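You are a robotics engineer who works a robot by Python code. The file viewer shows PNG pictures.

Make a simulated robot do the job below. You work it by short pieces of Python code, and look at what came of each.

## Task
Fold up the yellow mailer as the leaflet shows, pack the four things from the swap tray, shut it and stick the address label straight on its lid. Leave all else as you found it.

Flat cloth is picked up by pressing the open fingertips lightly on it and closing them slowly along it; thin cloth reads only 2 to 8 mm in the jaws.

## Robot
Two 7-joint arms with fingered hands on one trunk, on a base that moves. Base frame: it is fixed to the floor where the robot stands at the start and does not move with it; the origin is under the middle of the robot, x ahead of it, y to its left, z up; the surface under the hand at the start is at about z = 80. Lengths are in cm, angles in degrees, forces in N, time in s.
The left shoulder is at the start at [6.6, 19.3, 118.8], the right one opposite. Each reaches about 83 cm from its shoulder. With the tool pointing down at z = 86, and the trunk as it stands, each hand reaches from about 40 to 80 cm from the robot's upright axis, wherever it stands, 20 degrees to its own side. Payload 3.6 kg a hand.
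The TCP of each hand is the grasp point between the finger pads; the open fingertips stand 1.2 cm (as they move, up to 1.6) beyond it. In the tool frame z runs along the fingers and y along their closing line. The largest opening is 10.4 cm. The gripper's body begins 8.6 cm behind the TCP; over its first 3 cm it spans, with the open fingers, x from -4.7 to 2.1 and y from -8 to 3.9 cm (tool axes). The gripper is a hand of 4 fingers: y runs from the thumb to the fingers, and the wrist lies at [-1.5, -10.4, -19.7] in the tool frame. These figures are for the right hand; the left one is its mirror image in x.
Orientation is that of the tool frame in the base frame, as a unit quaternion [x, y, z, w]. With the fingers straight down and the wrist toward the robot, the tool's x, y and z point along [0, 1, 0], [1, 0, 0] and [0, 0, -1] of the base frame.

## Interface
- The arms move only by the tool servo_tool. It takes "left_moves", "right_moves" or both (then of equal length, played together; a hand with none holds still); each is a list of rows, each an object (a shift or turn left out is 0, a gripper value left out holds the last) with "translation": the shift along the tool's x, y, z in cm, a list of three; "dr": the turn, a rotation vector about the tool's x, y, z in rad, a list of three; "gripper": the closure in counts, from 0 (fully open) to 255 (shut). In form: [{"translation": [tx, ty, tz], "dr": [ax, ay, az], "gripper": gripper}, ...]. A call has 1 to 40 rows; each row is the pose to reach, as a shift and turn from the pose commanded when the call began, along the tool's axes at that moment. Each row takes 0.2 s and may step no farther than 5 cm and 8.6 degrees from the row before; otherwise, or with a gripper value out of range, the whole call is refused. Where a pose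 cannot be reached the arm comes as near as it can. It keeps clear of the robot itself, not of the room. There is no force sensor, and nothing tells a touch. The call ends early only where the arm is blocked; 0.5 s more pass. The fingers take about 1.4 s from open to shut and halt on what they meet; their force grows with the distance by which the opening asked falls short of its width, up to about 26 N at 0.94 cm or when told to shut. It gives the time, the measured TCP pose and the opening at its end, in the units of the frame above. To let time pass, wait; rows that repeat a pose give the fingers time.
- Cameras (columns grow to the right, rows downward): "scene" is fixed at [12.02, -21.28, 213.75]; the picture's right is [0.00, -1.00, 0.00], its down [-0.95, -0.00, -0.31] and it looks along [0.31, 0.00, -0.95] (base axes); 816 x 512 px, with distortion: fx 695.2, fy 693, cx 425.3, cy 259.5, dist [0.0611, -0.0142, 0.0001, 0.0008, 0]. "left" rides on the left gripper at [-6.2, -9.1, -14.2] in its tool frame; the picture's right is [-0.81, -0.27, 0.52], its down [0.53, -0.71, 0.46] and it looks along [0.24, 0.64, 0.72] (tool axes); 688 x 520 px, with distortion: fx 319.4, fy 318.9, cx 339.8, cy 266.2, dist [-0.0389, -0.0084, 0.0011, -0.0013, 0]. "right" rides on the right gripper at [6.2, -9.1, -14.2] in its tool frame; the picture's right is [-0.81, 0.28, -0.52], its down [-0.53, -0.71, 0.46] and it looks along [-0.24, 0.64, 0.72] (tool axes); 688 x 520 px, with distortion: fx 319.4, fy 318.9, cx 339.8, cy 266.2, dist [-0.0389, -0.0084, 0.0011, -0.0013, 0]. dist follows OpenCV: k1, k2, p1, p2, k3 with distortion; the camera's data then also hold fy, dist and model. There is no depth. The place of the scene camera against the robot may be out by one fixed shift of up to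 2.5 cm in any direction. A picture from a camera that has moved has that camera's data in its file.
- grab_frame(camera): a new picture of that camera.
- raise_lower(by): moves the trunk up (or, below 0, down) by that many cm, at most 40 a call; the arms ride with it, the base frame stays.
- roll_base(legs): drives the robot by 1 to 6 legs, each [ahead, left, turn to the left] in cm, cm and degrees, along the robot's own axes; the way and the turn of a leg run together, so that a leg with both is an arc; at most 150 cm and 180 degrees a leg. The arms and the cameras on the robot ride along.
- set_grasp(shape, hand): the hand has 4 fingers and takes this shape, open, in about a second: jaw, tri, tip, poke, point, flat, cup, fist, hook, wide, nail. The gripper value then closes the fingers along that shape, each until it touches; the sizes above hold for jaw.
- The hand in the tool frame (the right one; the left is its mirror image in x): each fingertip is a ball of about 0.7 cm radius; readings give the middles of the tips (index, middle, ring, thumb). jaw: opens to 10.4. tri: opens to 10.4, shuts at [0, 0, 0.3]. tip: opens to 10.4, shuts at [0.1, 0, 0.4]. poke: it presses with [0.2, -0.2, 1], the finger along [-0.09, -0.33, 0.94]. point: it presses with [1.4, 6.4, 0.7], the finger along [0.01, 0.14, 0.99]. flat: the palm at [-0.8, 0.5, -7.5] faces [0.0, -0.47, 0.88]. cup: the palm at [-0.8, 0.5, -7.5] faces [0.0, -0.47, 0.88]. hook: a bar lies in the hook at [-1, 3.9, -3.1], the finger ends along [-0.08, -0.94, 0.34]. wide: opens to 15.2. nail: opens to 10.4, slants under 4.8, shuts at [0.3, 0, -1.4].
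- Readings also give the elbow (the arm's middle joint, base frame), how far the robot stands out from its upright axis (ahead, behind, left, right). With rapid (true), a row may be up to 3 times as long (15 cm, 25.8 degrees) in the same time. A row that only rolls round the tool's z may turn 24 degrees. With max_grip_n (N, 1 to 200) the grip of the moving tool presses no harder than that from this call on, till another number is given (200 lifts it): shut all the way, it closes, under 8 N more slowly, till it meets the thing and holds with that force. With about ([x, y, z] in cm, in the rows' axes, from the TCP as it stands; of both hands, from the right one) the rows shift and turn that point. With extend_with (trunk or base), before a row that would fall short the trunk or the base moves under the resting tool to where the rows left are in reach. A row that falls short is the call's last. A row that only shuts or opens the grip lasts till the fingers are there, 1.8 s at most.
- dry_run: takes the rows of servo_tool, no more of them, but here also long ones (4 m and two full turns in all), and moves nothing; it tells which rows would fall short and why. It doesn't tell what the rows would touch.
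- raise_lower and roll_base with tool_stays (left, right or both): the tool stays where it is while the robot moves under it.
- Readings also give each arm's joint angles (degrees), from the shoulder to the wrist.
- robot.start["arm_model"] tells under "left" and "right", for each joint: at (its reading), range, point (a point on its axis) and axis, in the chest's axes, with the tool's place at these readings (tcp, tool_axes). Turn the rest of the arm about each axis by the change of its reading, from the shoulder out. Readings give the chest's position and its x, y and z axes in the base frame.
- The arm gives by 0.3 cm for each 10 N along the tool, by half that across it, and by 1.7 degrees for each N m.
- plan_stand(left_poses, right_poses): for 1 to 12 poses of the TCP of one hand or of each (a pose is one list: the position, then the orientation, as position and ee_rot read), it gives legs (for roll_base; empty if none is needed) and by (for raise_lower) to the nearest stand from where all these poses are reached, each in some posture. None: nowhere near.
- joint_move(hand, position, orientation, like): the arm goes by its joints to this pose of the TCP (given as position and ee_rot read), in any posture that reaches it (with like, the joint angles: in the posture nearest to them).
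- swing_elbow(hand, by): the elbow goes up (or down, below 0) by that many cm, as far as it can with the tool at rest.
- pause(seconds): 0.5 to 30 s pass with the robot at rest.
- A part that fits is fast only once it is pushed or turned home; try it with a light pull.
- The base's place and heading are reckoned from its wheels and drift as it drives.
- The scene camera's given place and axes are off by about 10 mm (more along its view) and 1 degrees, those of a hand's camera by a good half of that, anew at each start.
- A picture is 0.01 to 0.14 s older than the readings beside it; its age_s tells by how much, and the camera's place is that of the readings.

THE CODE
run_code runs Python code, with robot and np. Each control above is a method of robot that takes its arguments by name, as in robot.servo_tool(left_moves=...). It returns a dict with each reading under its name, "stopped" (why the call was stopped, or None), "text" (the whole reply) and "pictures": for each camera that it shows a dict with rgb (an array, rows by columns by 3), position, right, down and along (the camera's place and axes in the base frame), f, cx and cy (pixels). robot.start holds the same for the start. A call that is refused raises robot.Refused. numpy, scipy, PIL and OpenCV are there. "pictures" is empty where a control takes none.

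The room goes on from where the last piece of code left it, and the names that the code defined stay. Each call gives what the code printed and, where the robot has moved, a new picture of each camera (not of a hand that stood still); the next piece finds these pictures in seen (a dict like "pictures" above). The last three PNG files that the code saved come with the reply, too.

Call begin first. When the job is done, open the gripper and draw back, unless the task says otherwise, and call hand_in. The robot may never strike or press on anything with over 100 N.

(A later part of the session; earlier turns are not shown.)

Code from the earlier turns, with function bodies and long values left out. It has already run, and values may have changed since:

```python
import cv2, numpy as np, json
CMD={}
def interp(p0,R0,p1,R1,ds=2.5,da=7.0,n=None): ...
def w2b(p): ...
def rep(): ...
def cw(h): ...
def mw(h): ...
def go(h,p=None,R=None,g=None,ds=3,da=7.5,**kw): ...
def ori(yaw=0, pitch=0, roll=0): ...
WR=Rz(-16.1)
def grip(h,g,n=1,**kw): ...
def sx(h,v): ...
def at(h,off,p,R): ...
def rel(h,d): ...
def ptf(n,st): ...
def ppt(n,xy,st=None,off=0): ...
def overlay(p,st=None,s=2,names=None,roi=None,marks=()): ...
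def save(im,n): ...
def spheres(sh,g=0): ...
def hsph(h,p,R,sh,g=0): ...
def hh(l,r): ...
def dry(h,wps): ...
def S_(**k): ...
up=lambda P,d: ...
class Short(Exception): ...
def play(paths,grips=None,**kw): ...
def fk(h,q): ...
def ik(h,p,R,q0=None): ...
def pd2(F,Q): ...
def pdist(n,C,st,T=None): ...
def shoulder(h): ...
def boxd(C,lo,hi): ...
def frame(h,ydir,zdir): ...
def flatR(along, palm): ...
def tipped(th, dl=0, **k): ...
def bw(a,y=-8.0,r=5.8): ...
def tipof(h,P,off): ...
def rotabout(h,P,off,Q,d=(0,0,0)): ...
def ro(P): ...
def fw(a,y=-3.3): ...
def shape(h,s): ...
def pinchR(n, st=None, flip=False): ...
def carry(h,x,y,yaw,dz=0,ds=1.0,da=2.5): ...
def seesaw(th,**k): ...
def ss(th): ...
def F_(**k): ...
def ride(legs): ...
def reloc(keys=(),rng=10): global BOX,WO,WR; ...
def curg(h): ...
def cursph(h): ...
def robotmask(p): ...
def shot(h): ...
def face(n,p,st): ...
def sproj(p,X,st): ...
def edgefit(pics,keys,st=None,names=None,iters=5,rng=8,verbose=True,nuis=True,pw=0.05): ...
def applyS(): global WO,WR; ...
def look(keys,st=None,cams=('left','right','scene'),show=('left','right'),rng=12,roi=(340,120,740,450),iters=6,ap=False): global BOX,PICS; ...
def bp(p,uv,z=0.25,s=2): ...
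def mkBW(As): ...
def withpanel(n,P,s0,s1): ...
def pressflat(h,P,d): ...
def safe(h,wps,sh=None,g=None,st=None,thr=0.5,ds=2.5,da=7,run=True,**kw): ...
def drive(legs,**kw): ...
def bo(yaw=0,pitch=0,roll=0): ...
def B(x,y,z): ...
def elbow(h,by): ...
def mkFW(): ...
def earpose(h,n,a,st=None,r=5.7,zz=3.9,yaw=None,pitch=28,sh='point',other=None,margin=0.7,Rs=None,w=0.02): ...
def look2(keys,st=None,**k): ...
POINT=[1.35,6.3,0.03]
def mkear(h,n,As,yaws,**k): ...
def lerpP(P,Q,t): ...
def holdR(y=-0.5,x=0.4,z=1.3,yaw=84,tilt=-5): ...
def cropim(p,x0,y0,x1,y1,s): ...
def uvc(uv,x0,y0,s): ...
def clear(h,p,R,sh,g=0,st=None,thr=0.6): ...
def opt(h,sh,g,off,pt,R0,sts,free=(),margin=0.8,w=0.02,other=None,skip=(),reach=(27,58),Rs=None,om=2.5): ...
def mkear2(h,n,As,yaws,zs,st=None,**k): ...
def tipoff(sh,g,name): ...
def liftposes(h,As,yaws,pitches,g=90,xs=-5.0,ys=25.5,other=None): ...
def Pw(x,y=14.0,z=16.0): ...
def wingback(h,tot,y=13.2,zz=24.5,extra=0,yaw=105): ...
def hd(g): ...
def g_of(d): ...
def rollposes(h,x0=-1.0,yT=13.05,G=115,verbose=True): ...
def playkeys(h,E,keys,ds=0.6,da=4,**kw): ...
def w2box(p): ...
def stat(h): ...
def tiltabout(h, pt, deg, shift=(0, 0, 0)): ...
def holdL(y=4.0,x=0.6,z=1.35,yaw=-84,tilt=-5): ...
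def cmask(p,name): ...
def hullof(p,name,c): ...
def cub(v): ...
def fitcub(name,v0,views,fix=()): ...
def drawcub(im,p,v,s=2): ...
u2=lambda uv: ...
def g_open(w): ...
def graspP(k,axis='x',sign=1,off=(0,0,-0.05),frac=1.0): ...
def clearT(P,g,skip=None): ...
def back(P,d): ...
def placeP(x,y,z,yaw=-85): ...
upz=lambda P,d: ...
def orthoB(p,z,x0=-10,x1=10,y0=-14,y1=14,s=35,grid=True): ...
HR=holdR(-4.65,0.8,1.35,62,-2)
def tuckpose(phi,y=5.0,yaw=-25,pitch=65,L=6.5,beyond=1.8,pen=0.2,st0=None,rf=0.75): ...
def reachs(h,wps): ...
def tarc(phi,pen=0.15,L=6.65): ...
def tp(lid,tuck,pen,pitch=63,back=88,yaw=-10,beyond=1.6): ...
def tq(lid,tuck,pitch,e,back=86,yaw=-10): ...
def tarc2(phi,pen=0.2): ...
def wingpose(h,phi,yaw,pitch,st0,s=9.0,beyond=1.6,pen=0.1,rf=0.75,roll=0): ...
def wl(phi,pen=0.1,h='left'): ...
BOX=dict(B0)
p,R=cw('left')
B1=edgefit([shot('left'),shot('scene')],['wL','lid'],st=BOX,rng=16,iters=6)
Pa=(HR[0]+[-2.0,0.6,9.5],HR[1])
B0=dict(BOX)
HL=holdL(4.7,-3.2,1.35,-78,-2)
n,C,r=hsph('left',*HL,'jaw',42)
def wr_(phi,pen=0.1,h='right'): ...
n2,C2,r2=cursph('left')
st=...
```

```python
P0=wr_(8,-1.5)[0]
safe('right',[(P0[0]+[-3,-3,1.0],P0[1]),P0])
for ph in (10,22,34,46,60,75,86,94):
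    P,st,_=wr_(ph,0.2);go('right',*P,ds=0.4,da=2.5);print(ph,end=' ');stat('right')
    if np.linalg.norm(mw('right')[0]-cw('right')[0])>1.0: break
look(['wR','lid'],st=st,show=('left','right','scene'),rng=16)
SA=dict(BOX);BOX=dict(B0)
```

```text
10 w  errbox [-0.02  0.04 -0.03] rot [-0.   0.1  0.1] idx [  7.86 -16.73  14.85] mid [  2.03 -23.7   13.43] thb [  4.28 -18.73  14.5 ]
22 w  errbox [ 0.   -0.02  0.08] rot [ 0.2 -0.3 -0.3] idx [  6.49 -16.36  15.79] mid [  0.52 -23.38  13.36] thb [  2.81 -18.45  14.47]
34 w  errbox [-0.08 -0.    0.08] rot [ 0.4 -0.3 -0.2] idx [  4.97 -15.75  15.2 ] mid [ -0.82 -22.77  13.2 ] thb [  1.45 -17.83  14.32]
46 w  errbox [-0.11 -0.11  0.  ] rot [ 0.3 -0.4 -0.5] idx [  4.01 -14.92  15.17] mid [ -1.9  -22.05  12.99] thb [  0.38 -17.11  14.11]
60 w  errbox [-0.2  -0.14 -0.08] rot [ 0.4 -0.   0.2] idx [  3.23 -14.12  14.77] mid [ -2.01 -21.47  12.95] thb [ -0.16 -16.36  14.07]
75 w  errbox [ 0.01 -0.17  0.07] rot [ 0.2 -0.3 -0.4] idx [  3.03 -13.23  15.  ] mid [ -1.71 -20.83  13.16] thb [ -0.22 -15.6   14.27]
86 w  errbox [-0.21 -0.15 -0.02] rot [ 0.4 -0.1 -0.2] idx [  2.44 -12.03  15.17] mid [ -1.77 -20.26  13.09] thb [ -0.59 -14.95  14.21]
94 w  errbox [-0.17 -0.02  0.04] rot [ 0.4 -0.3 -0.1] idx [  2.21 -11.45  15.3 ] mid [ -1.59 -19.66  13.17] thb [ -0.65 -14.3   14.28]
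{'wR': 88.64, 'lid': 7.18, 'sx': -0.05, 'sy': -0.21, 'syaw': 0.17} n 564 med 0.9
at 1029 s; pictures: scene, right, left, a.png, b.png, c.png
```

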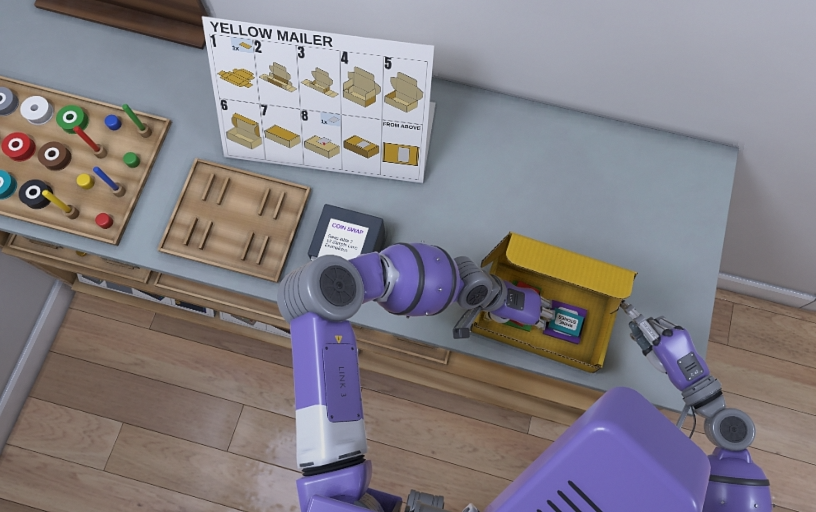

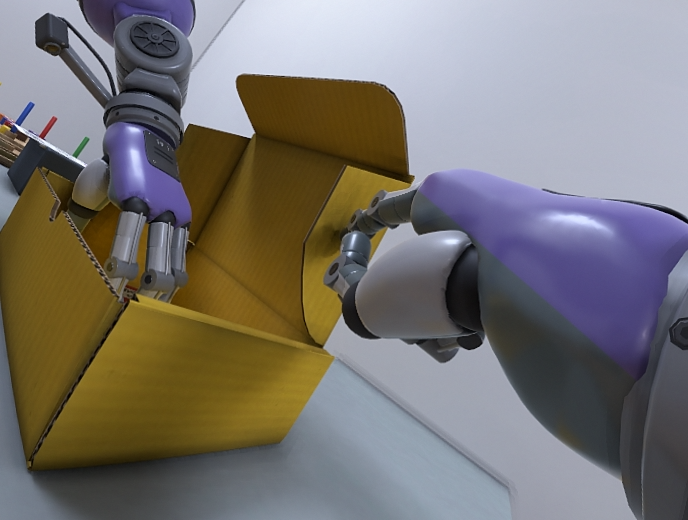

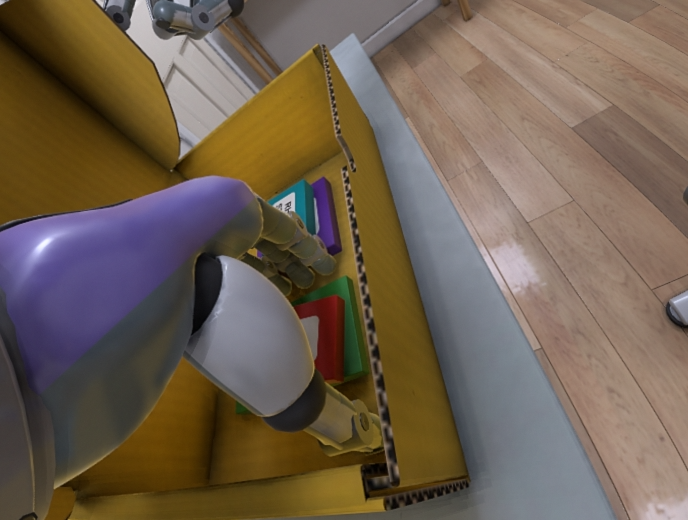

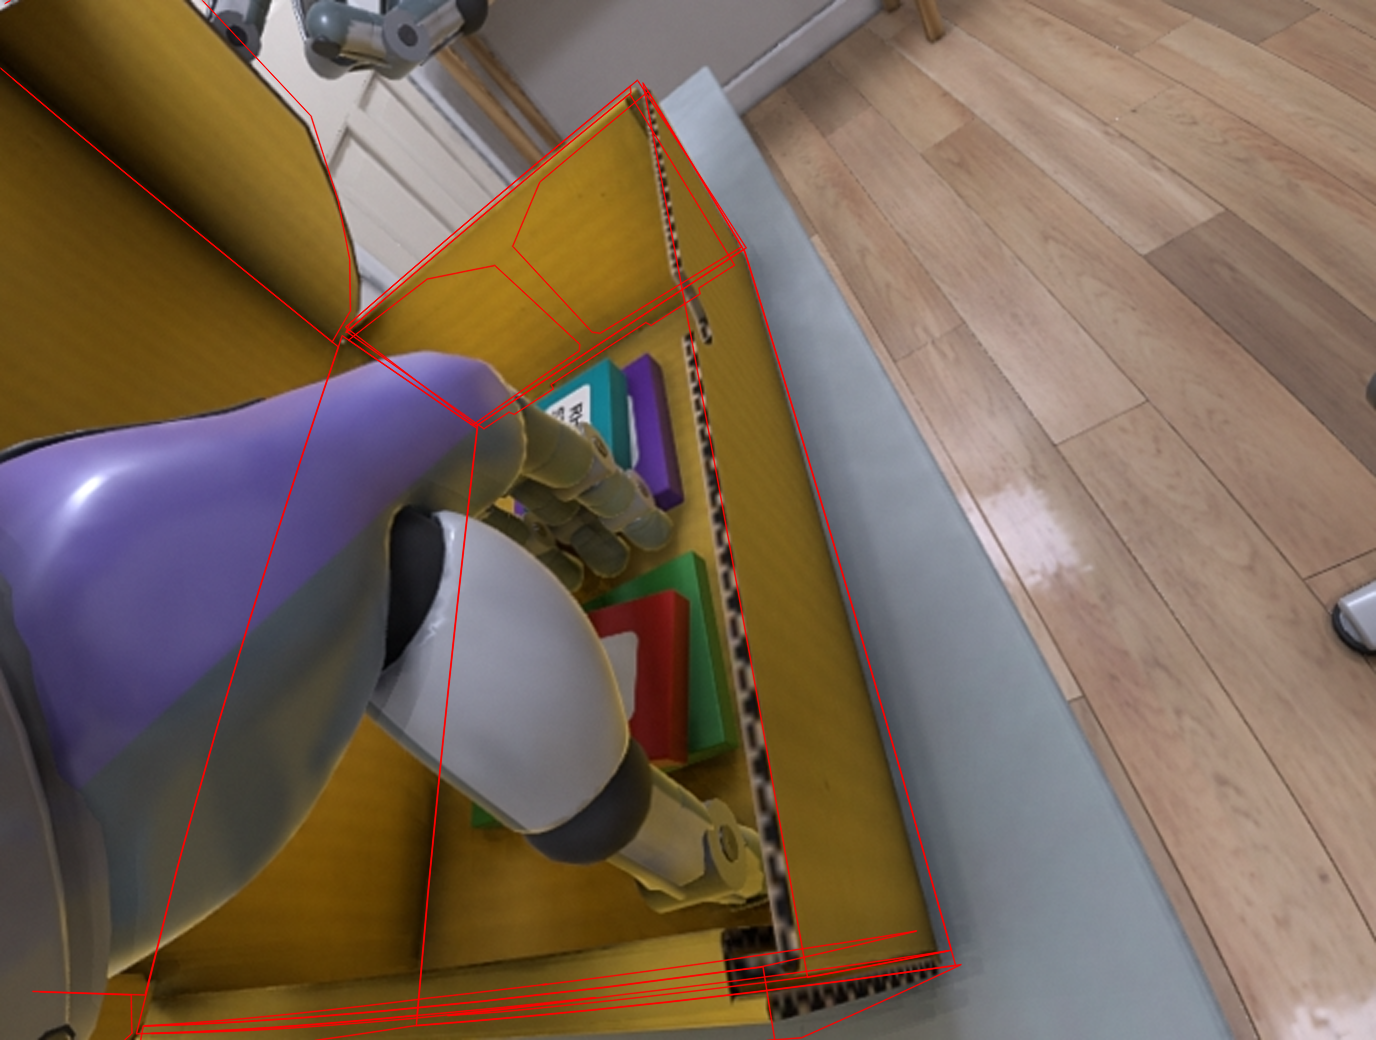

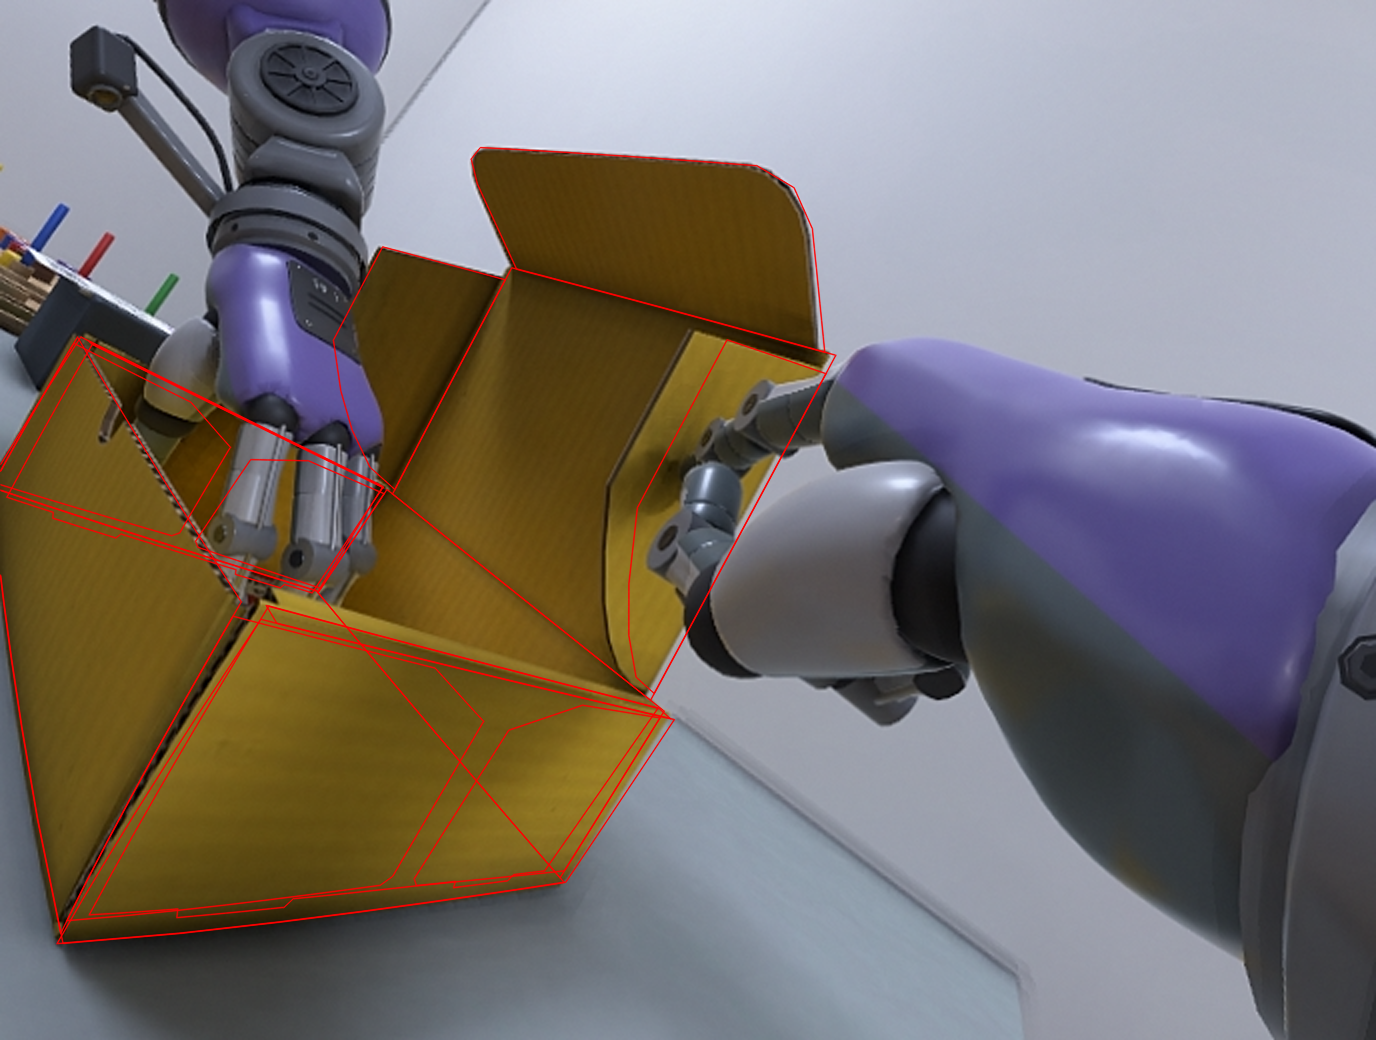

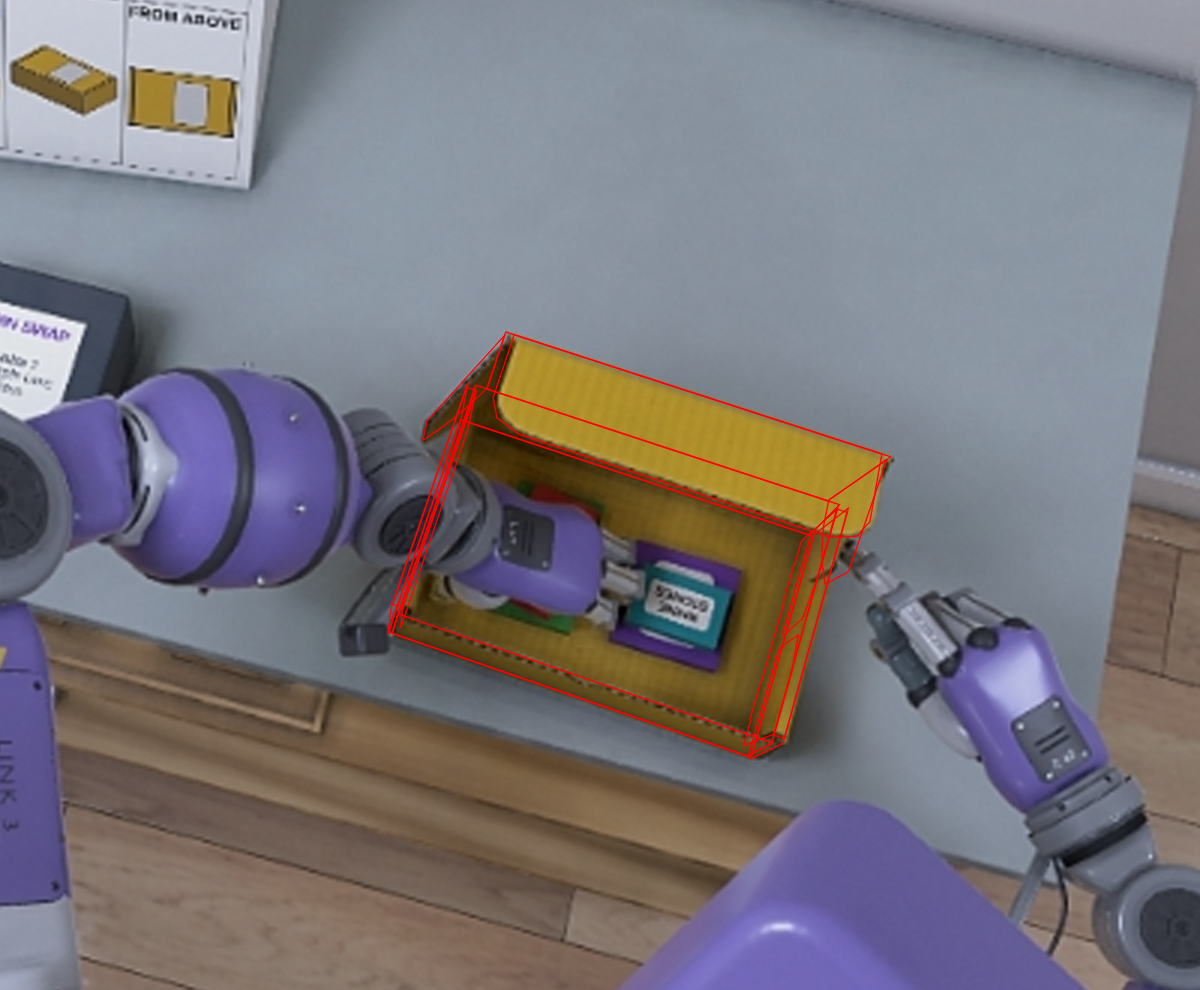

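```python
for ph in (82,68,55):
    P,st,_=wr_(ph,0);go('right',*P,ds=0.7,da=4)
p,R=cw('right');go('right',p+[-3.5,-3.5,1],R,ds=1)
BOX.update(wR=62,lid=5)
go('left',*upz(HL,1.2),ds=0.6)
safe('left',[upz(HL,2.5),upz(HL,9.5),(np.array([-9,17,15.]),ori(-70,25))],thr=0.3)
shape('left','point')
look(['x','y','yaw','lid','wL','wR','tuck'],show=('left','right','scene'),rng=12);rep()
```

```text
{'x': -3.99, 'y': -3.46, 'yaw': -4.91, 'lid': 4.69, 'wL': 64.84, 'wR': 61.95, 'tuck': 61.58, 'sx': 0.03, 'sy': -0.16, 'syaw': 0.6} n 941 med 0.69
left pW [-8.83 17.42 14.94] err [ 0.1   0.25 -0.04] ang 0.1 w 0.0 q [ 119.   75. -110.  109.  -30.   34.  100.] elbW [-38.  48.  37.]
right pW [ -7.27 -24.93  10.87] err [-0.08 -0.06 -0.19] ang 0.1 w 0.0 q [  8.  39.  10. 113. 118. -28. -77.] elbW [-54. -40.  14.]
at 1039 s; pictures: scene, right, left, a.png, b.png, c.png
```

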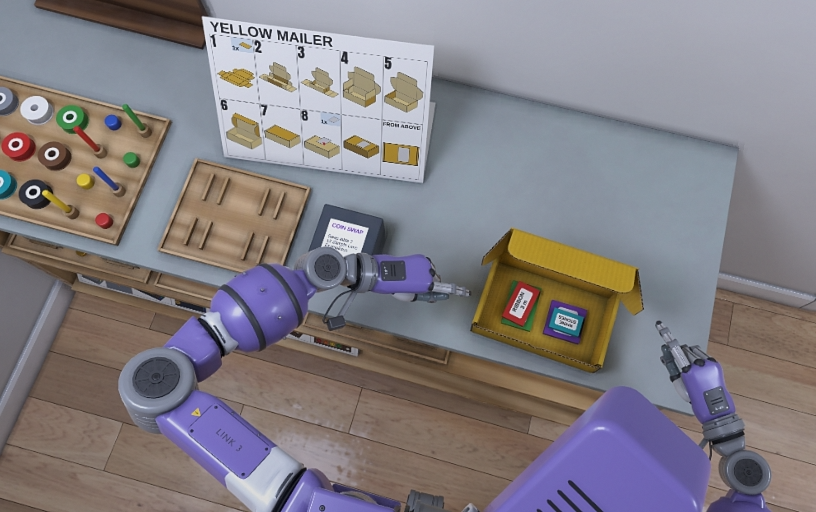

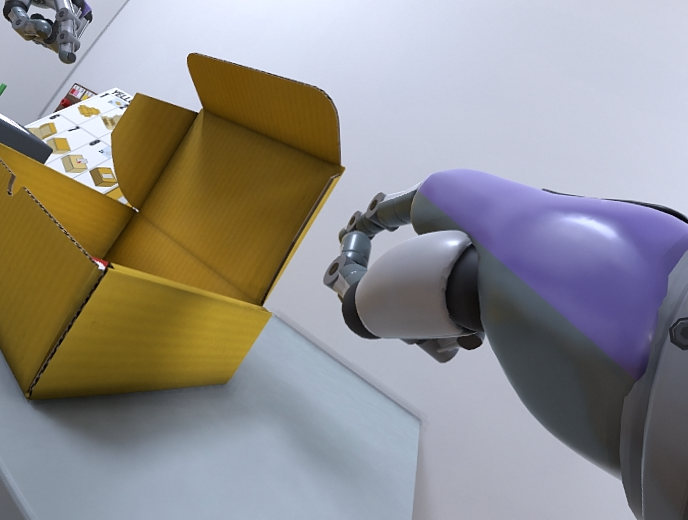

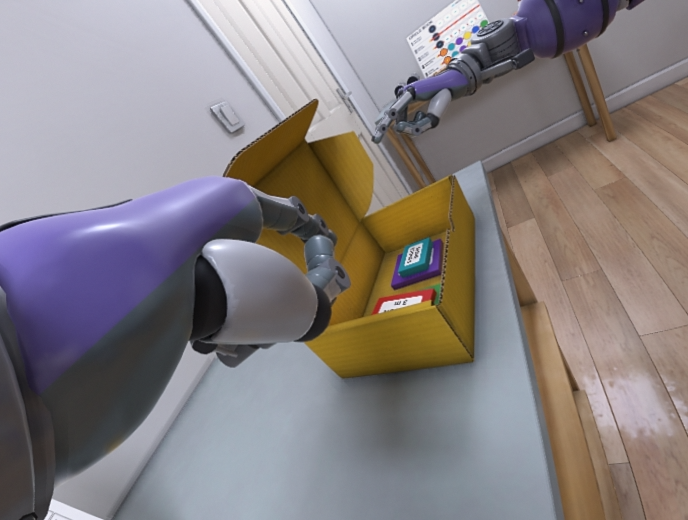

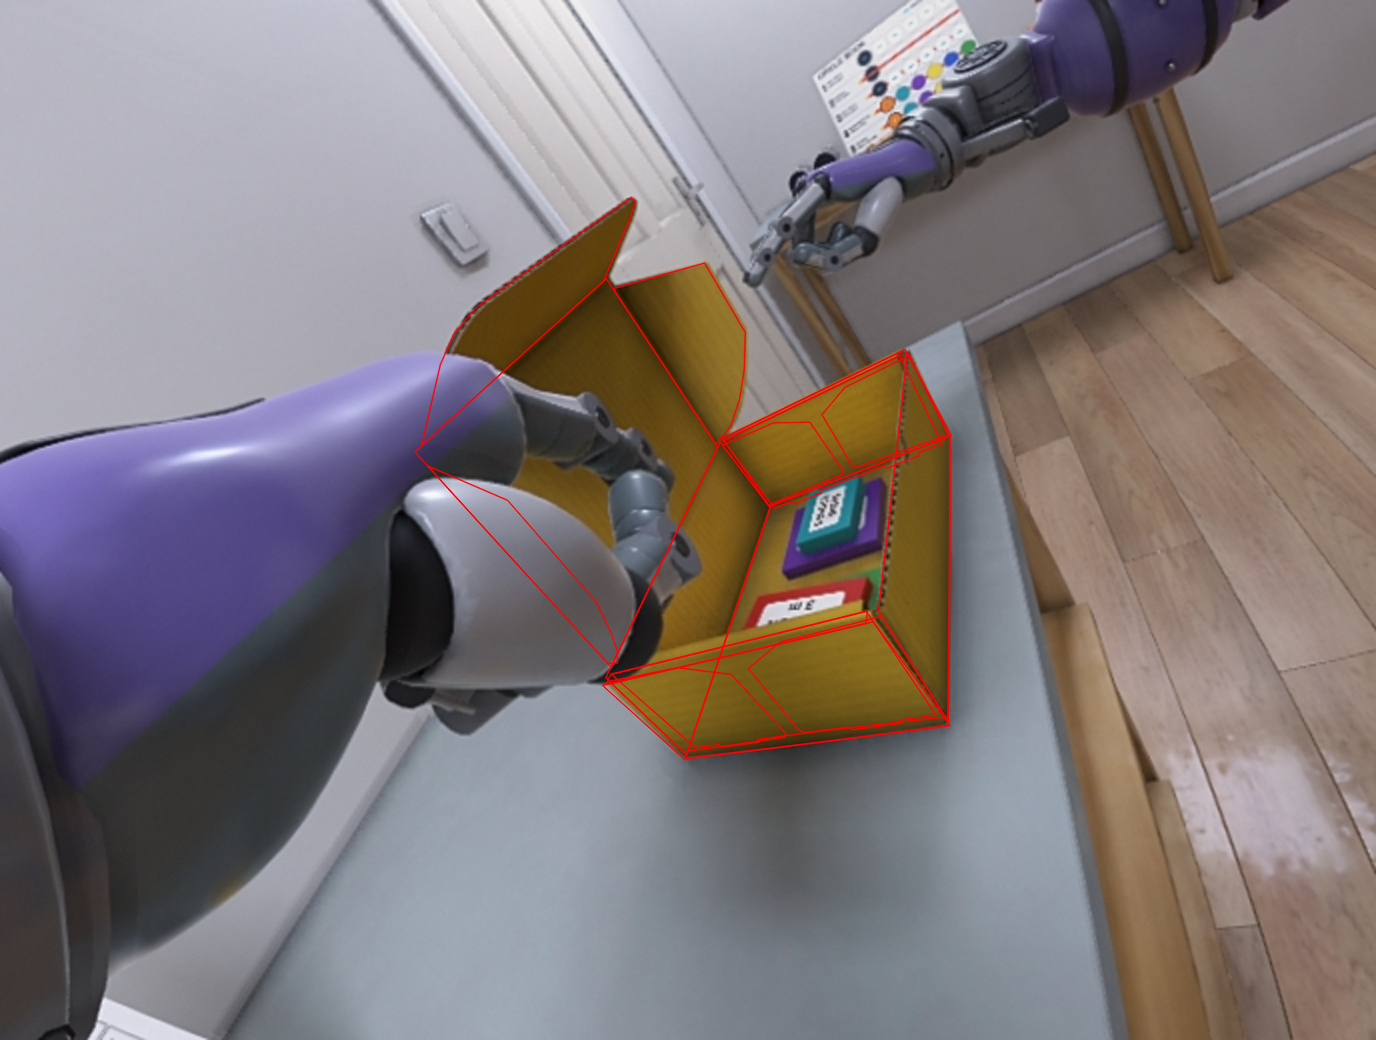

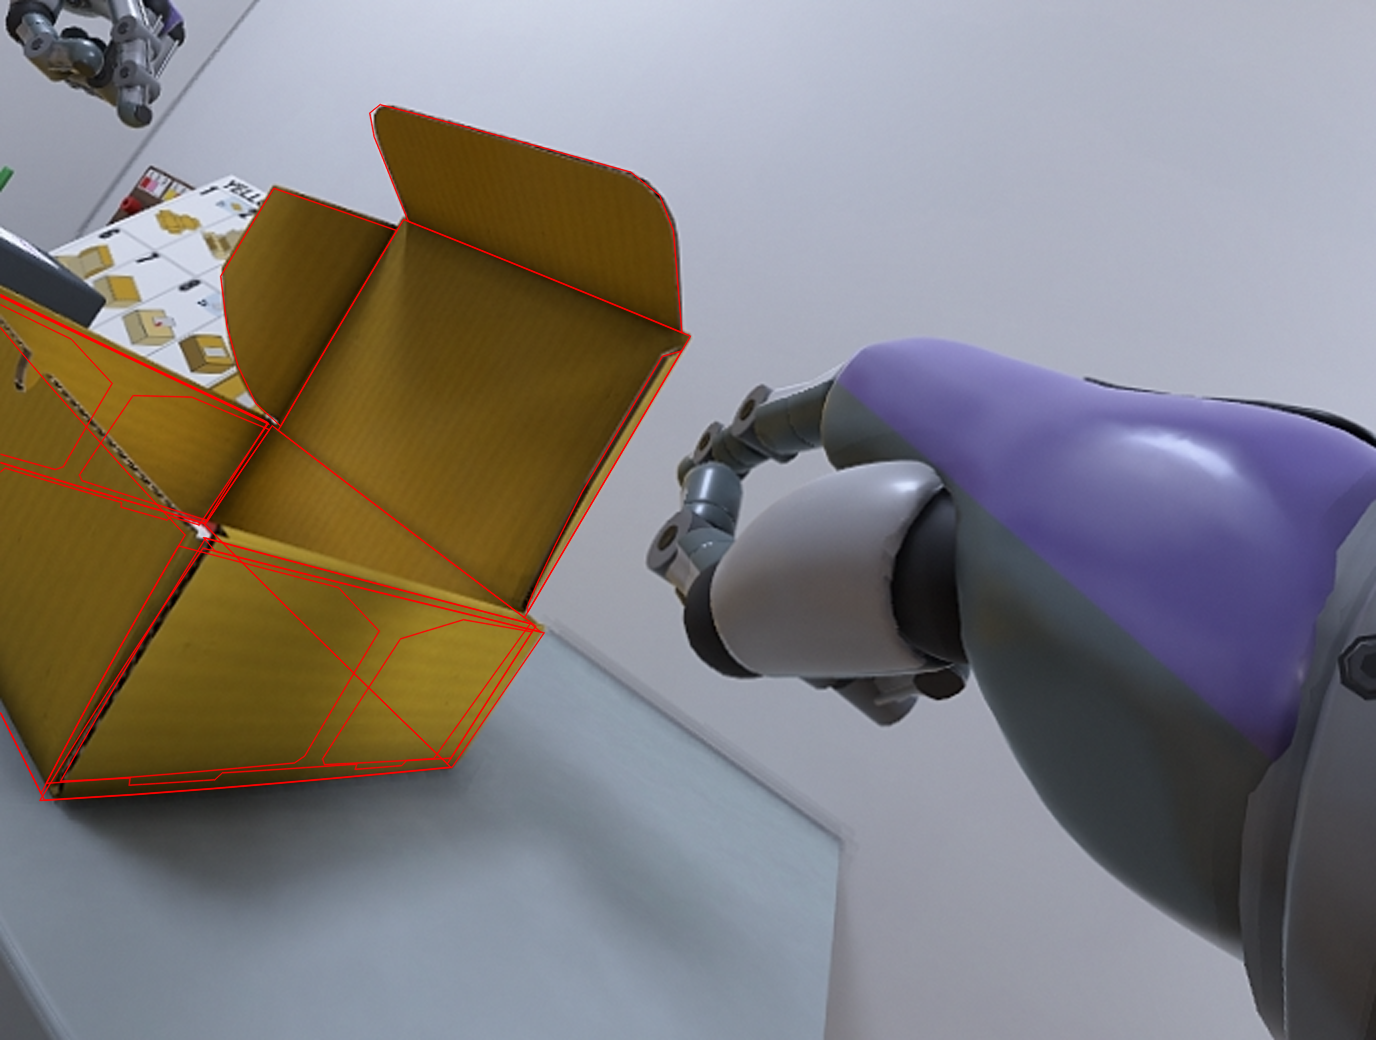

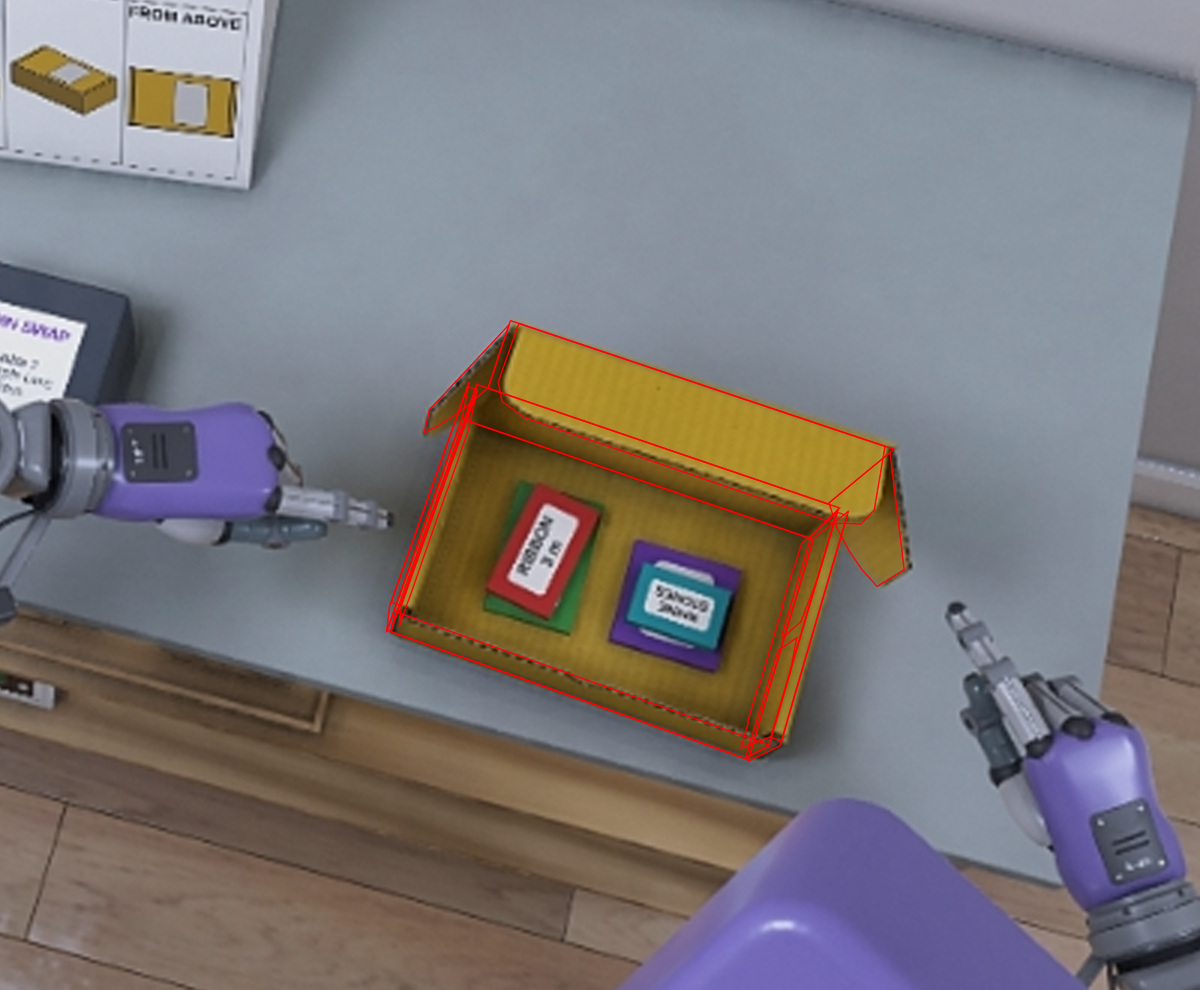

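```python
BOX.update(x=-3.97,y=-3.5,yaw=-4.55,back=89.3,lid=4.4,wL=64.8,wR=62,tuck=61.6);B0=dict(BOX)
def sq(h,phi,lid,s=11.3,r=3.7,pen=0.1,yaw=58,pitch=45):
    sg=1 if h=='left' else -1;k='wL' if h=='left' else 'wR'
    st=S_(lid=lid,wL=phi,wR=phi)
    tip=ppt(k,(14.9+s,sg*(11.05+r)),st,-(0.82-pen))
    return at(h,POINT,tip,bo(-sg*yaw,pitch)),st
for h in ('left','right'):
    for phi,lid in [(55,4.4),(75,5),(96,6),(96,20),(96,35),(94,50),(92,62)]:
        P,st=sq(h,phi,lid);n1,C1,r1=hsph(h,*P,'point')
        print(h,phi,lid,np.round(w2box(P[0]+P[1]@sx(h,POINT)),1),round(np.linalg.norm(C1[n1.index('wrist')]-shoulder(h))),np.round(C1[n1.index('wrist')]),clear(h,*P,'point',0,st,thr=1.2))
    print(dry(h,[sq(h,a,b)[0] for a,b in [(50,4.4),(75,5),(96,6),(96,20),(96,35),(94,50),(92,62)]]))
```

```text
left 55 4.4 [ 4.4 13.8 18.5] 47 [-8. 34. 21.] ['wL:idxT -0.1']
left 75 5 [ 3.5 12.7 18.4] 46 [-9. 33. 21.] ['wL:idxT -0.1']
left 96 6 [ 3.  11.4 18.3] 45 [-9. 32. 20.] ['wL:idxT -0.1']
left 96 20 [ 0.5 11.4 16.8] 43 [-12.  32.  19.] ['wL:idxT -0.1']
left 96 35 [-1.7 11.4 14.6] 43 [-14.  32.  17.] ['wL:idxT -0.1']
left 94 50 [-3.3 11.5 11.9] 43 [-16.  32.  14.] ['wL:idxT -0.1']
left 92 62 [-4.  11.6  9.6] 44 [-16.  33.  12.] ['wL:idxT -0.1']
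['every row is in reach']
right 55 4.4 [  4.4 -13.8  18.5] 44 [-14. -40.  21.] ['wR:idxT -0.1']
right 75 5 [  3.5 -12.7  18.4] 43 [-15. -39.  21.] ['wR:idxT -0.1']
right 96 6 [  3.  -11.4  18.3] 42 [-15. -37.  20.] ['wR:idxT -0.1']
right 96 20 [  0.5 -11.4  16.8] 40 [-17. -37.  19.] ['wR:idxT -0.1']
right 96 35 [ -1.7 -11.4  14.6] 40 [-20. -37.  17.] ['wR:idxT -0.1']
right 94 50 [ -3.3 -11.5  11.9] 40 [-21. -37.  14.] ['wR:idxT -0.1']
right 92 62 [ -4.  -11.6   9.6] 41 [-22. -37.  12.] ['wR:idxT -0.1']
['every row is in reach']
at 1039 s; pictures: scene
```

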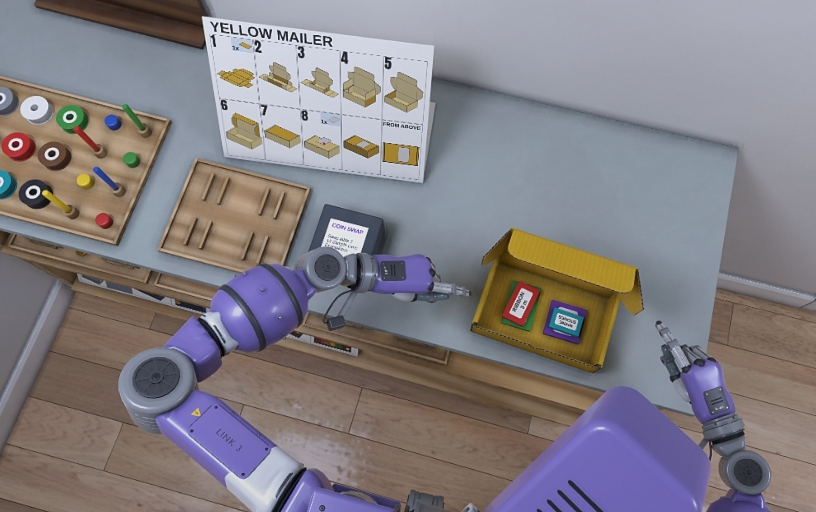

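```python
def both(PL,PR,ds=0.4,da=2.5):
    a=CMD['left'];b=CMD['right'];A=(w2b(PL[0]),WR@PL[1]);Bq=(w2b(PR[0]),WR@PR[1])
    n=max(len(interp(*a,*A,ds,da)),len(interp(*b,*Bq,ds,da)))
    return interp(*a,*A,n=n),interp(*b,*Bq,n=n)
def gob(keys,ds=0.4,da=2.5):
    L=[];R_=[];a=CMD['left'];b=CMD['right']
    for PL,PR in keys:
        A=(w2b(PL[0]),WR@PL[1]);Bq=(w2b(PR[0]),WR@PR[1])
        n=max(len(interp(*a,*A,ds,da)),len(interp(*b,*Bq,ds,da)))
        L+=interp(*a,*A,n=n);R_+=interp(*b,*Bq,n=n);a,b=A,Bq
    play({'left':L,'right':R_})
for h,ph in (('left',64.8),('right',62)):
    P=sq(h,ph,4.4,pen=-1.0,pitch=43)[0];sg=1 if h=='left' else -1
    safe(h,[(P[0]+[-1.5,sg*2.5,0],P[1]),P],thr=0.5)
rep()
gob([(sq('left',a+1,l,pitch=43)[0],sq('right',a-1,l,pitch=43)[0]) for a,l in [(63,4.4),(74,5),(85,5.5)]]+[(sq('left',94,6,pitch=43)[0],sq('right',94,6,pitch=43)[0])],ds=0.3)
stat('left');stat('right')
look(['x','y','yaw','lid'],st=S_(wL=95,wR=95,lid=6),show=('left','right','scene'),rng=8)
```

```text
left pW [ 0.52 14.93 14.19] err [-0.08 -0.1  -0.03] ang 0.2 w 0.0 q [ 96.  63. -92.  90.   2.  33.  69.] elbW [-33.  45.  32.]
right pW [ -2.03 -22.64  14.18] err [ 0.1   0.06 -0.04] ang 0.1 w 0.0 q [ 37.  50.  -8.  98. 118. -46. -67.] elbW [-42. -44.  19.]
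w  errbox [ 0.11 -0.02  0.07] rot [-0.1  0.2  0.2] idx [ 3.05 11.64 18.33] mid [ 0.28 20.38 17.84] thb [ 0.48 14.83 18.15]
w  errbox [-0.21  0.02 -0.1 ] rot [ 0.2 -0.1  0.1] idx [  2.68 -11.49  18.13] mid [ -0.06 -20.44  17.65] thb [  0.14 -14.91  17.99]
{'x': -4.44, 'y': -3.4, 'yaw': -4.03, 'lid': 6.1, 'sx': 0.14, 'sy': -0.39, 'syaw': -0.78} n 934 med 0.87
at 1046 s; pictures: scene, right, left, a.png, b.png, c.png
```

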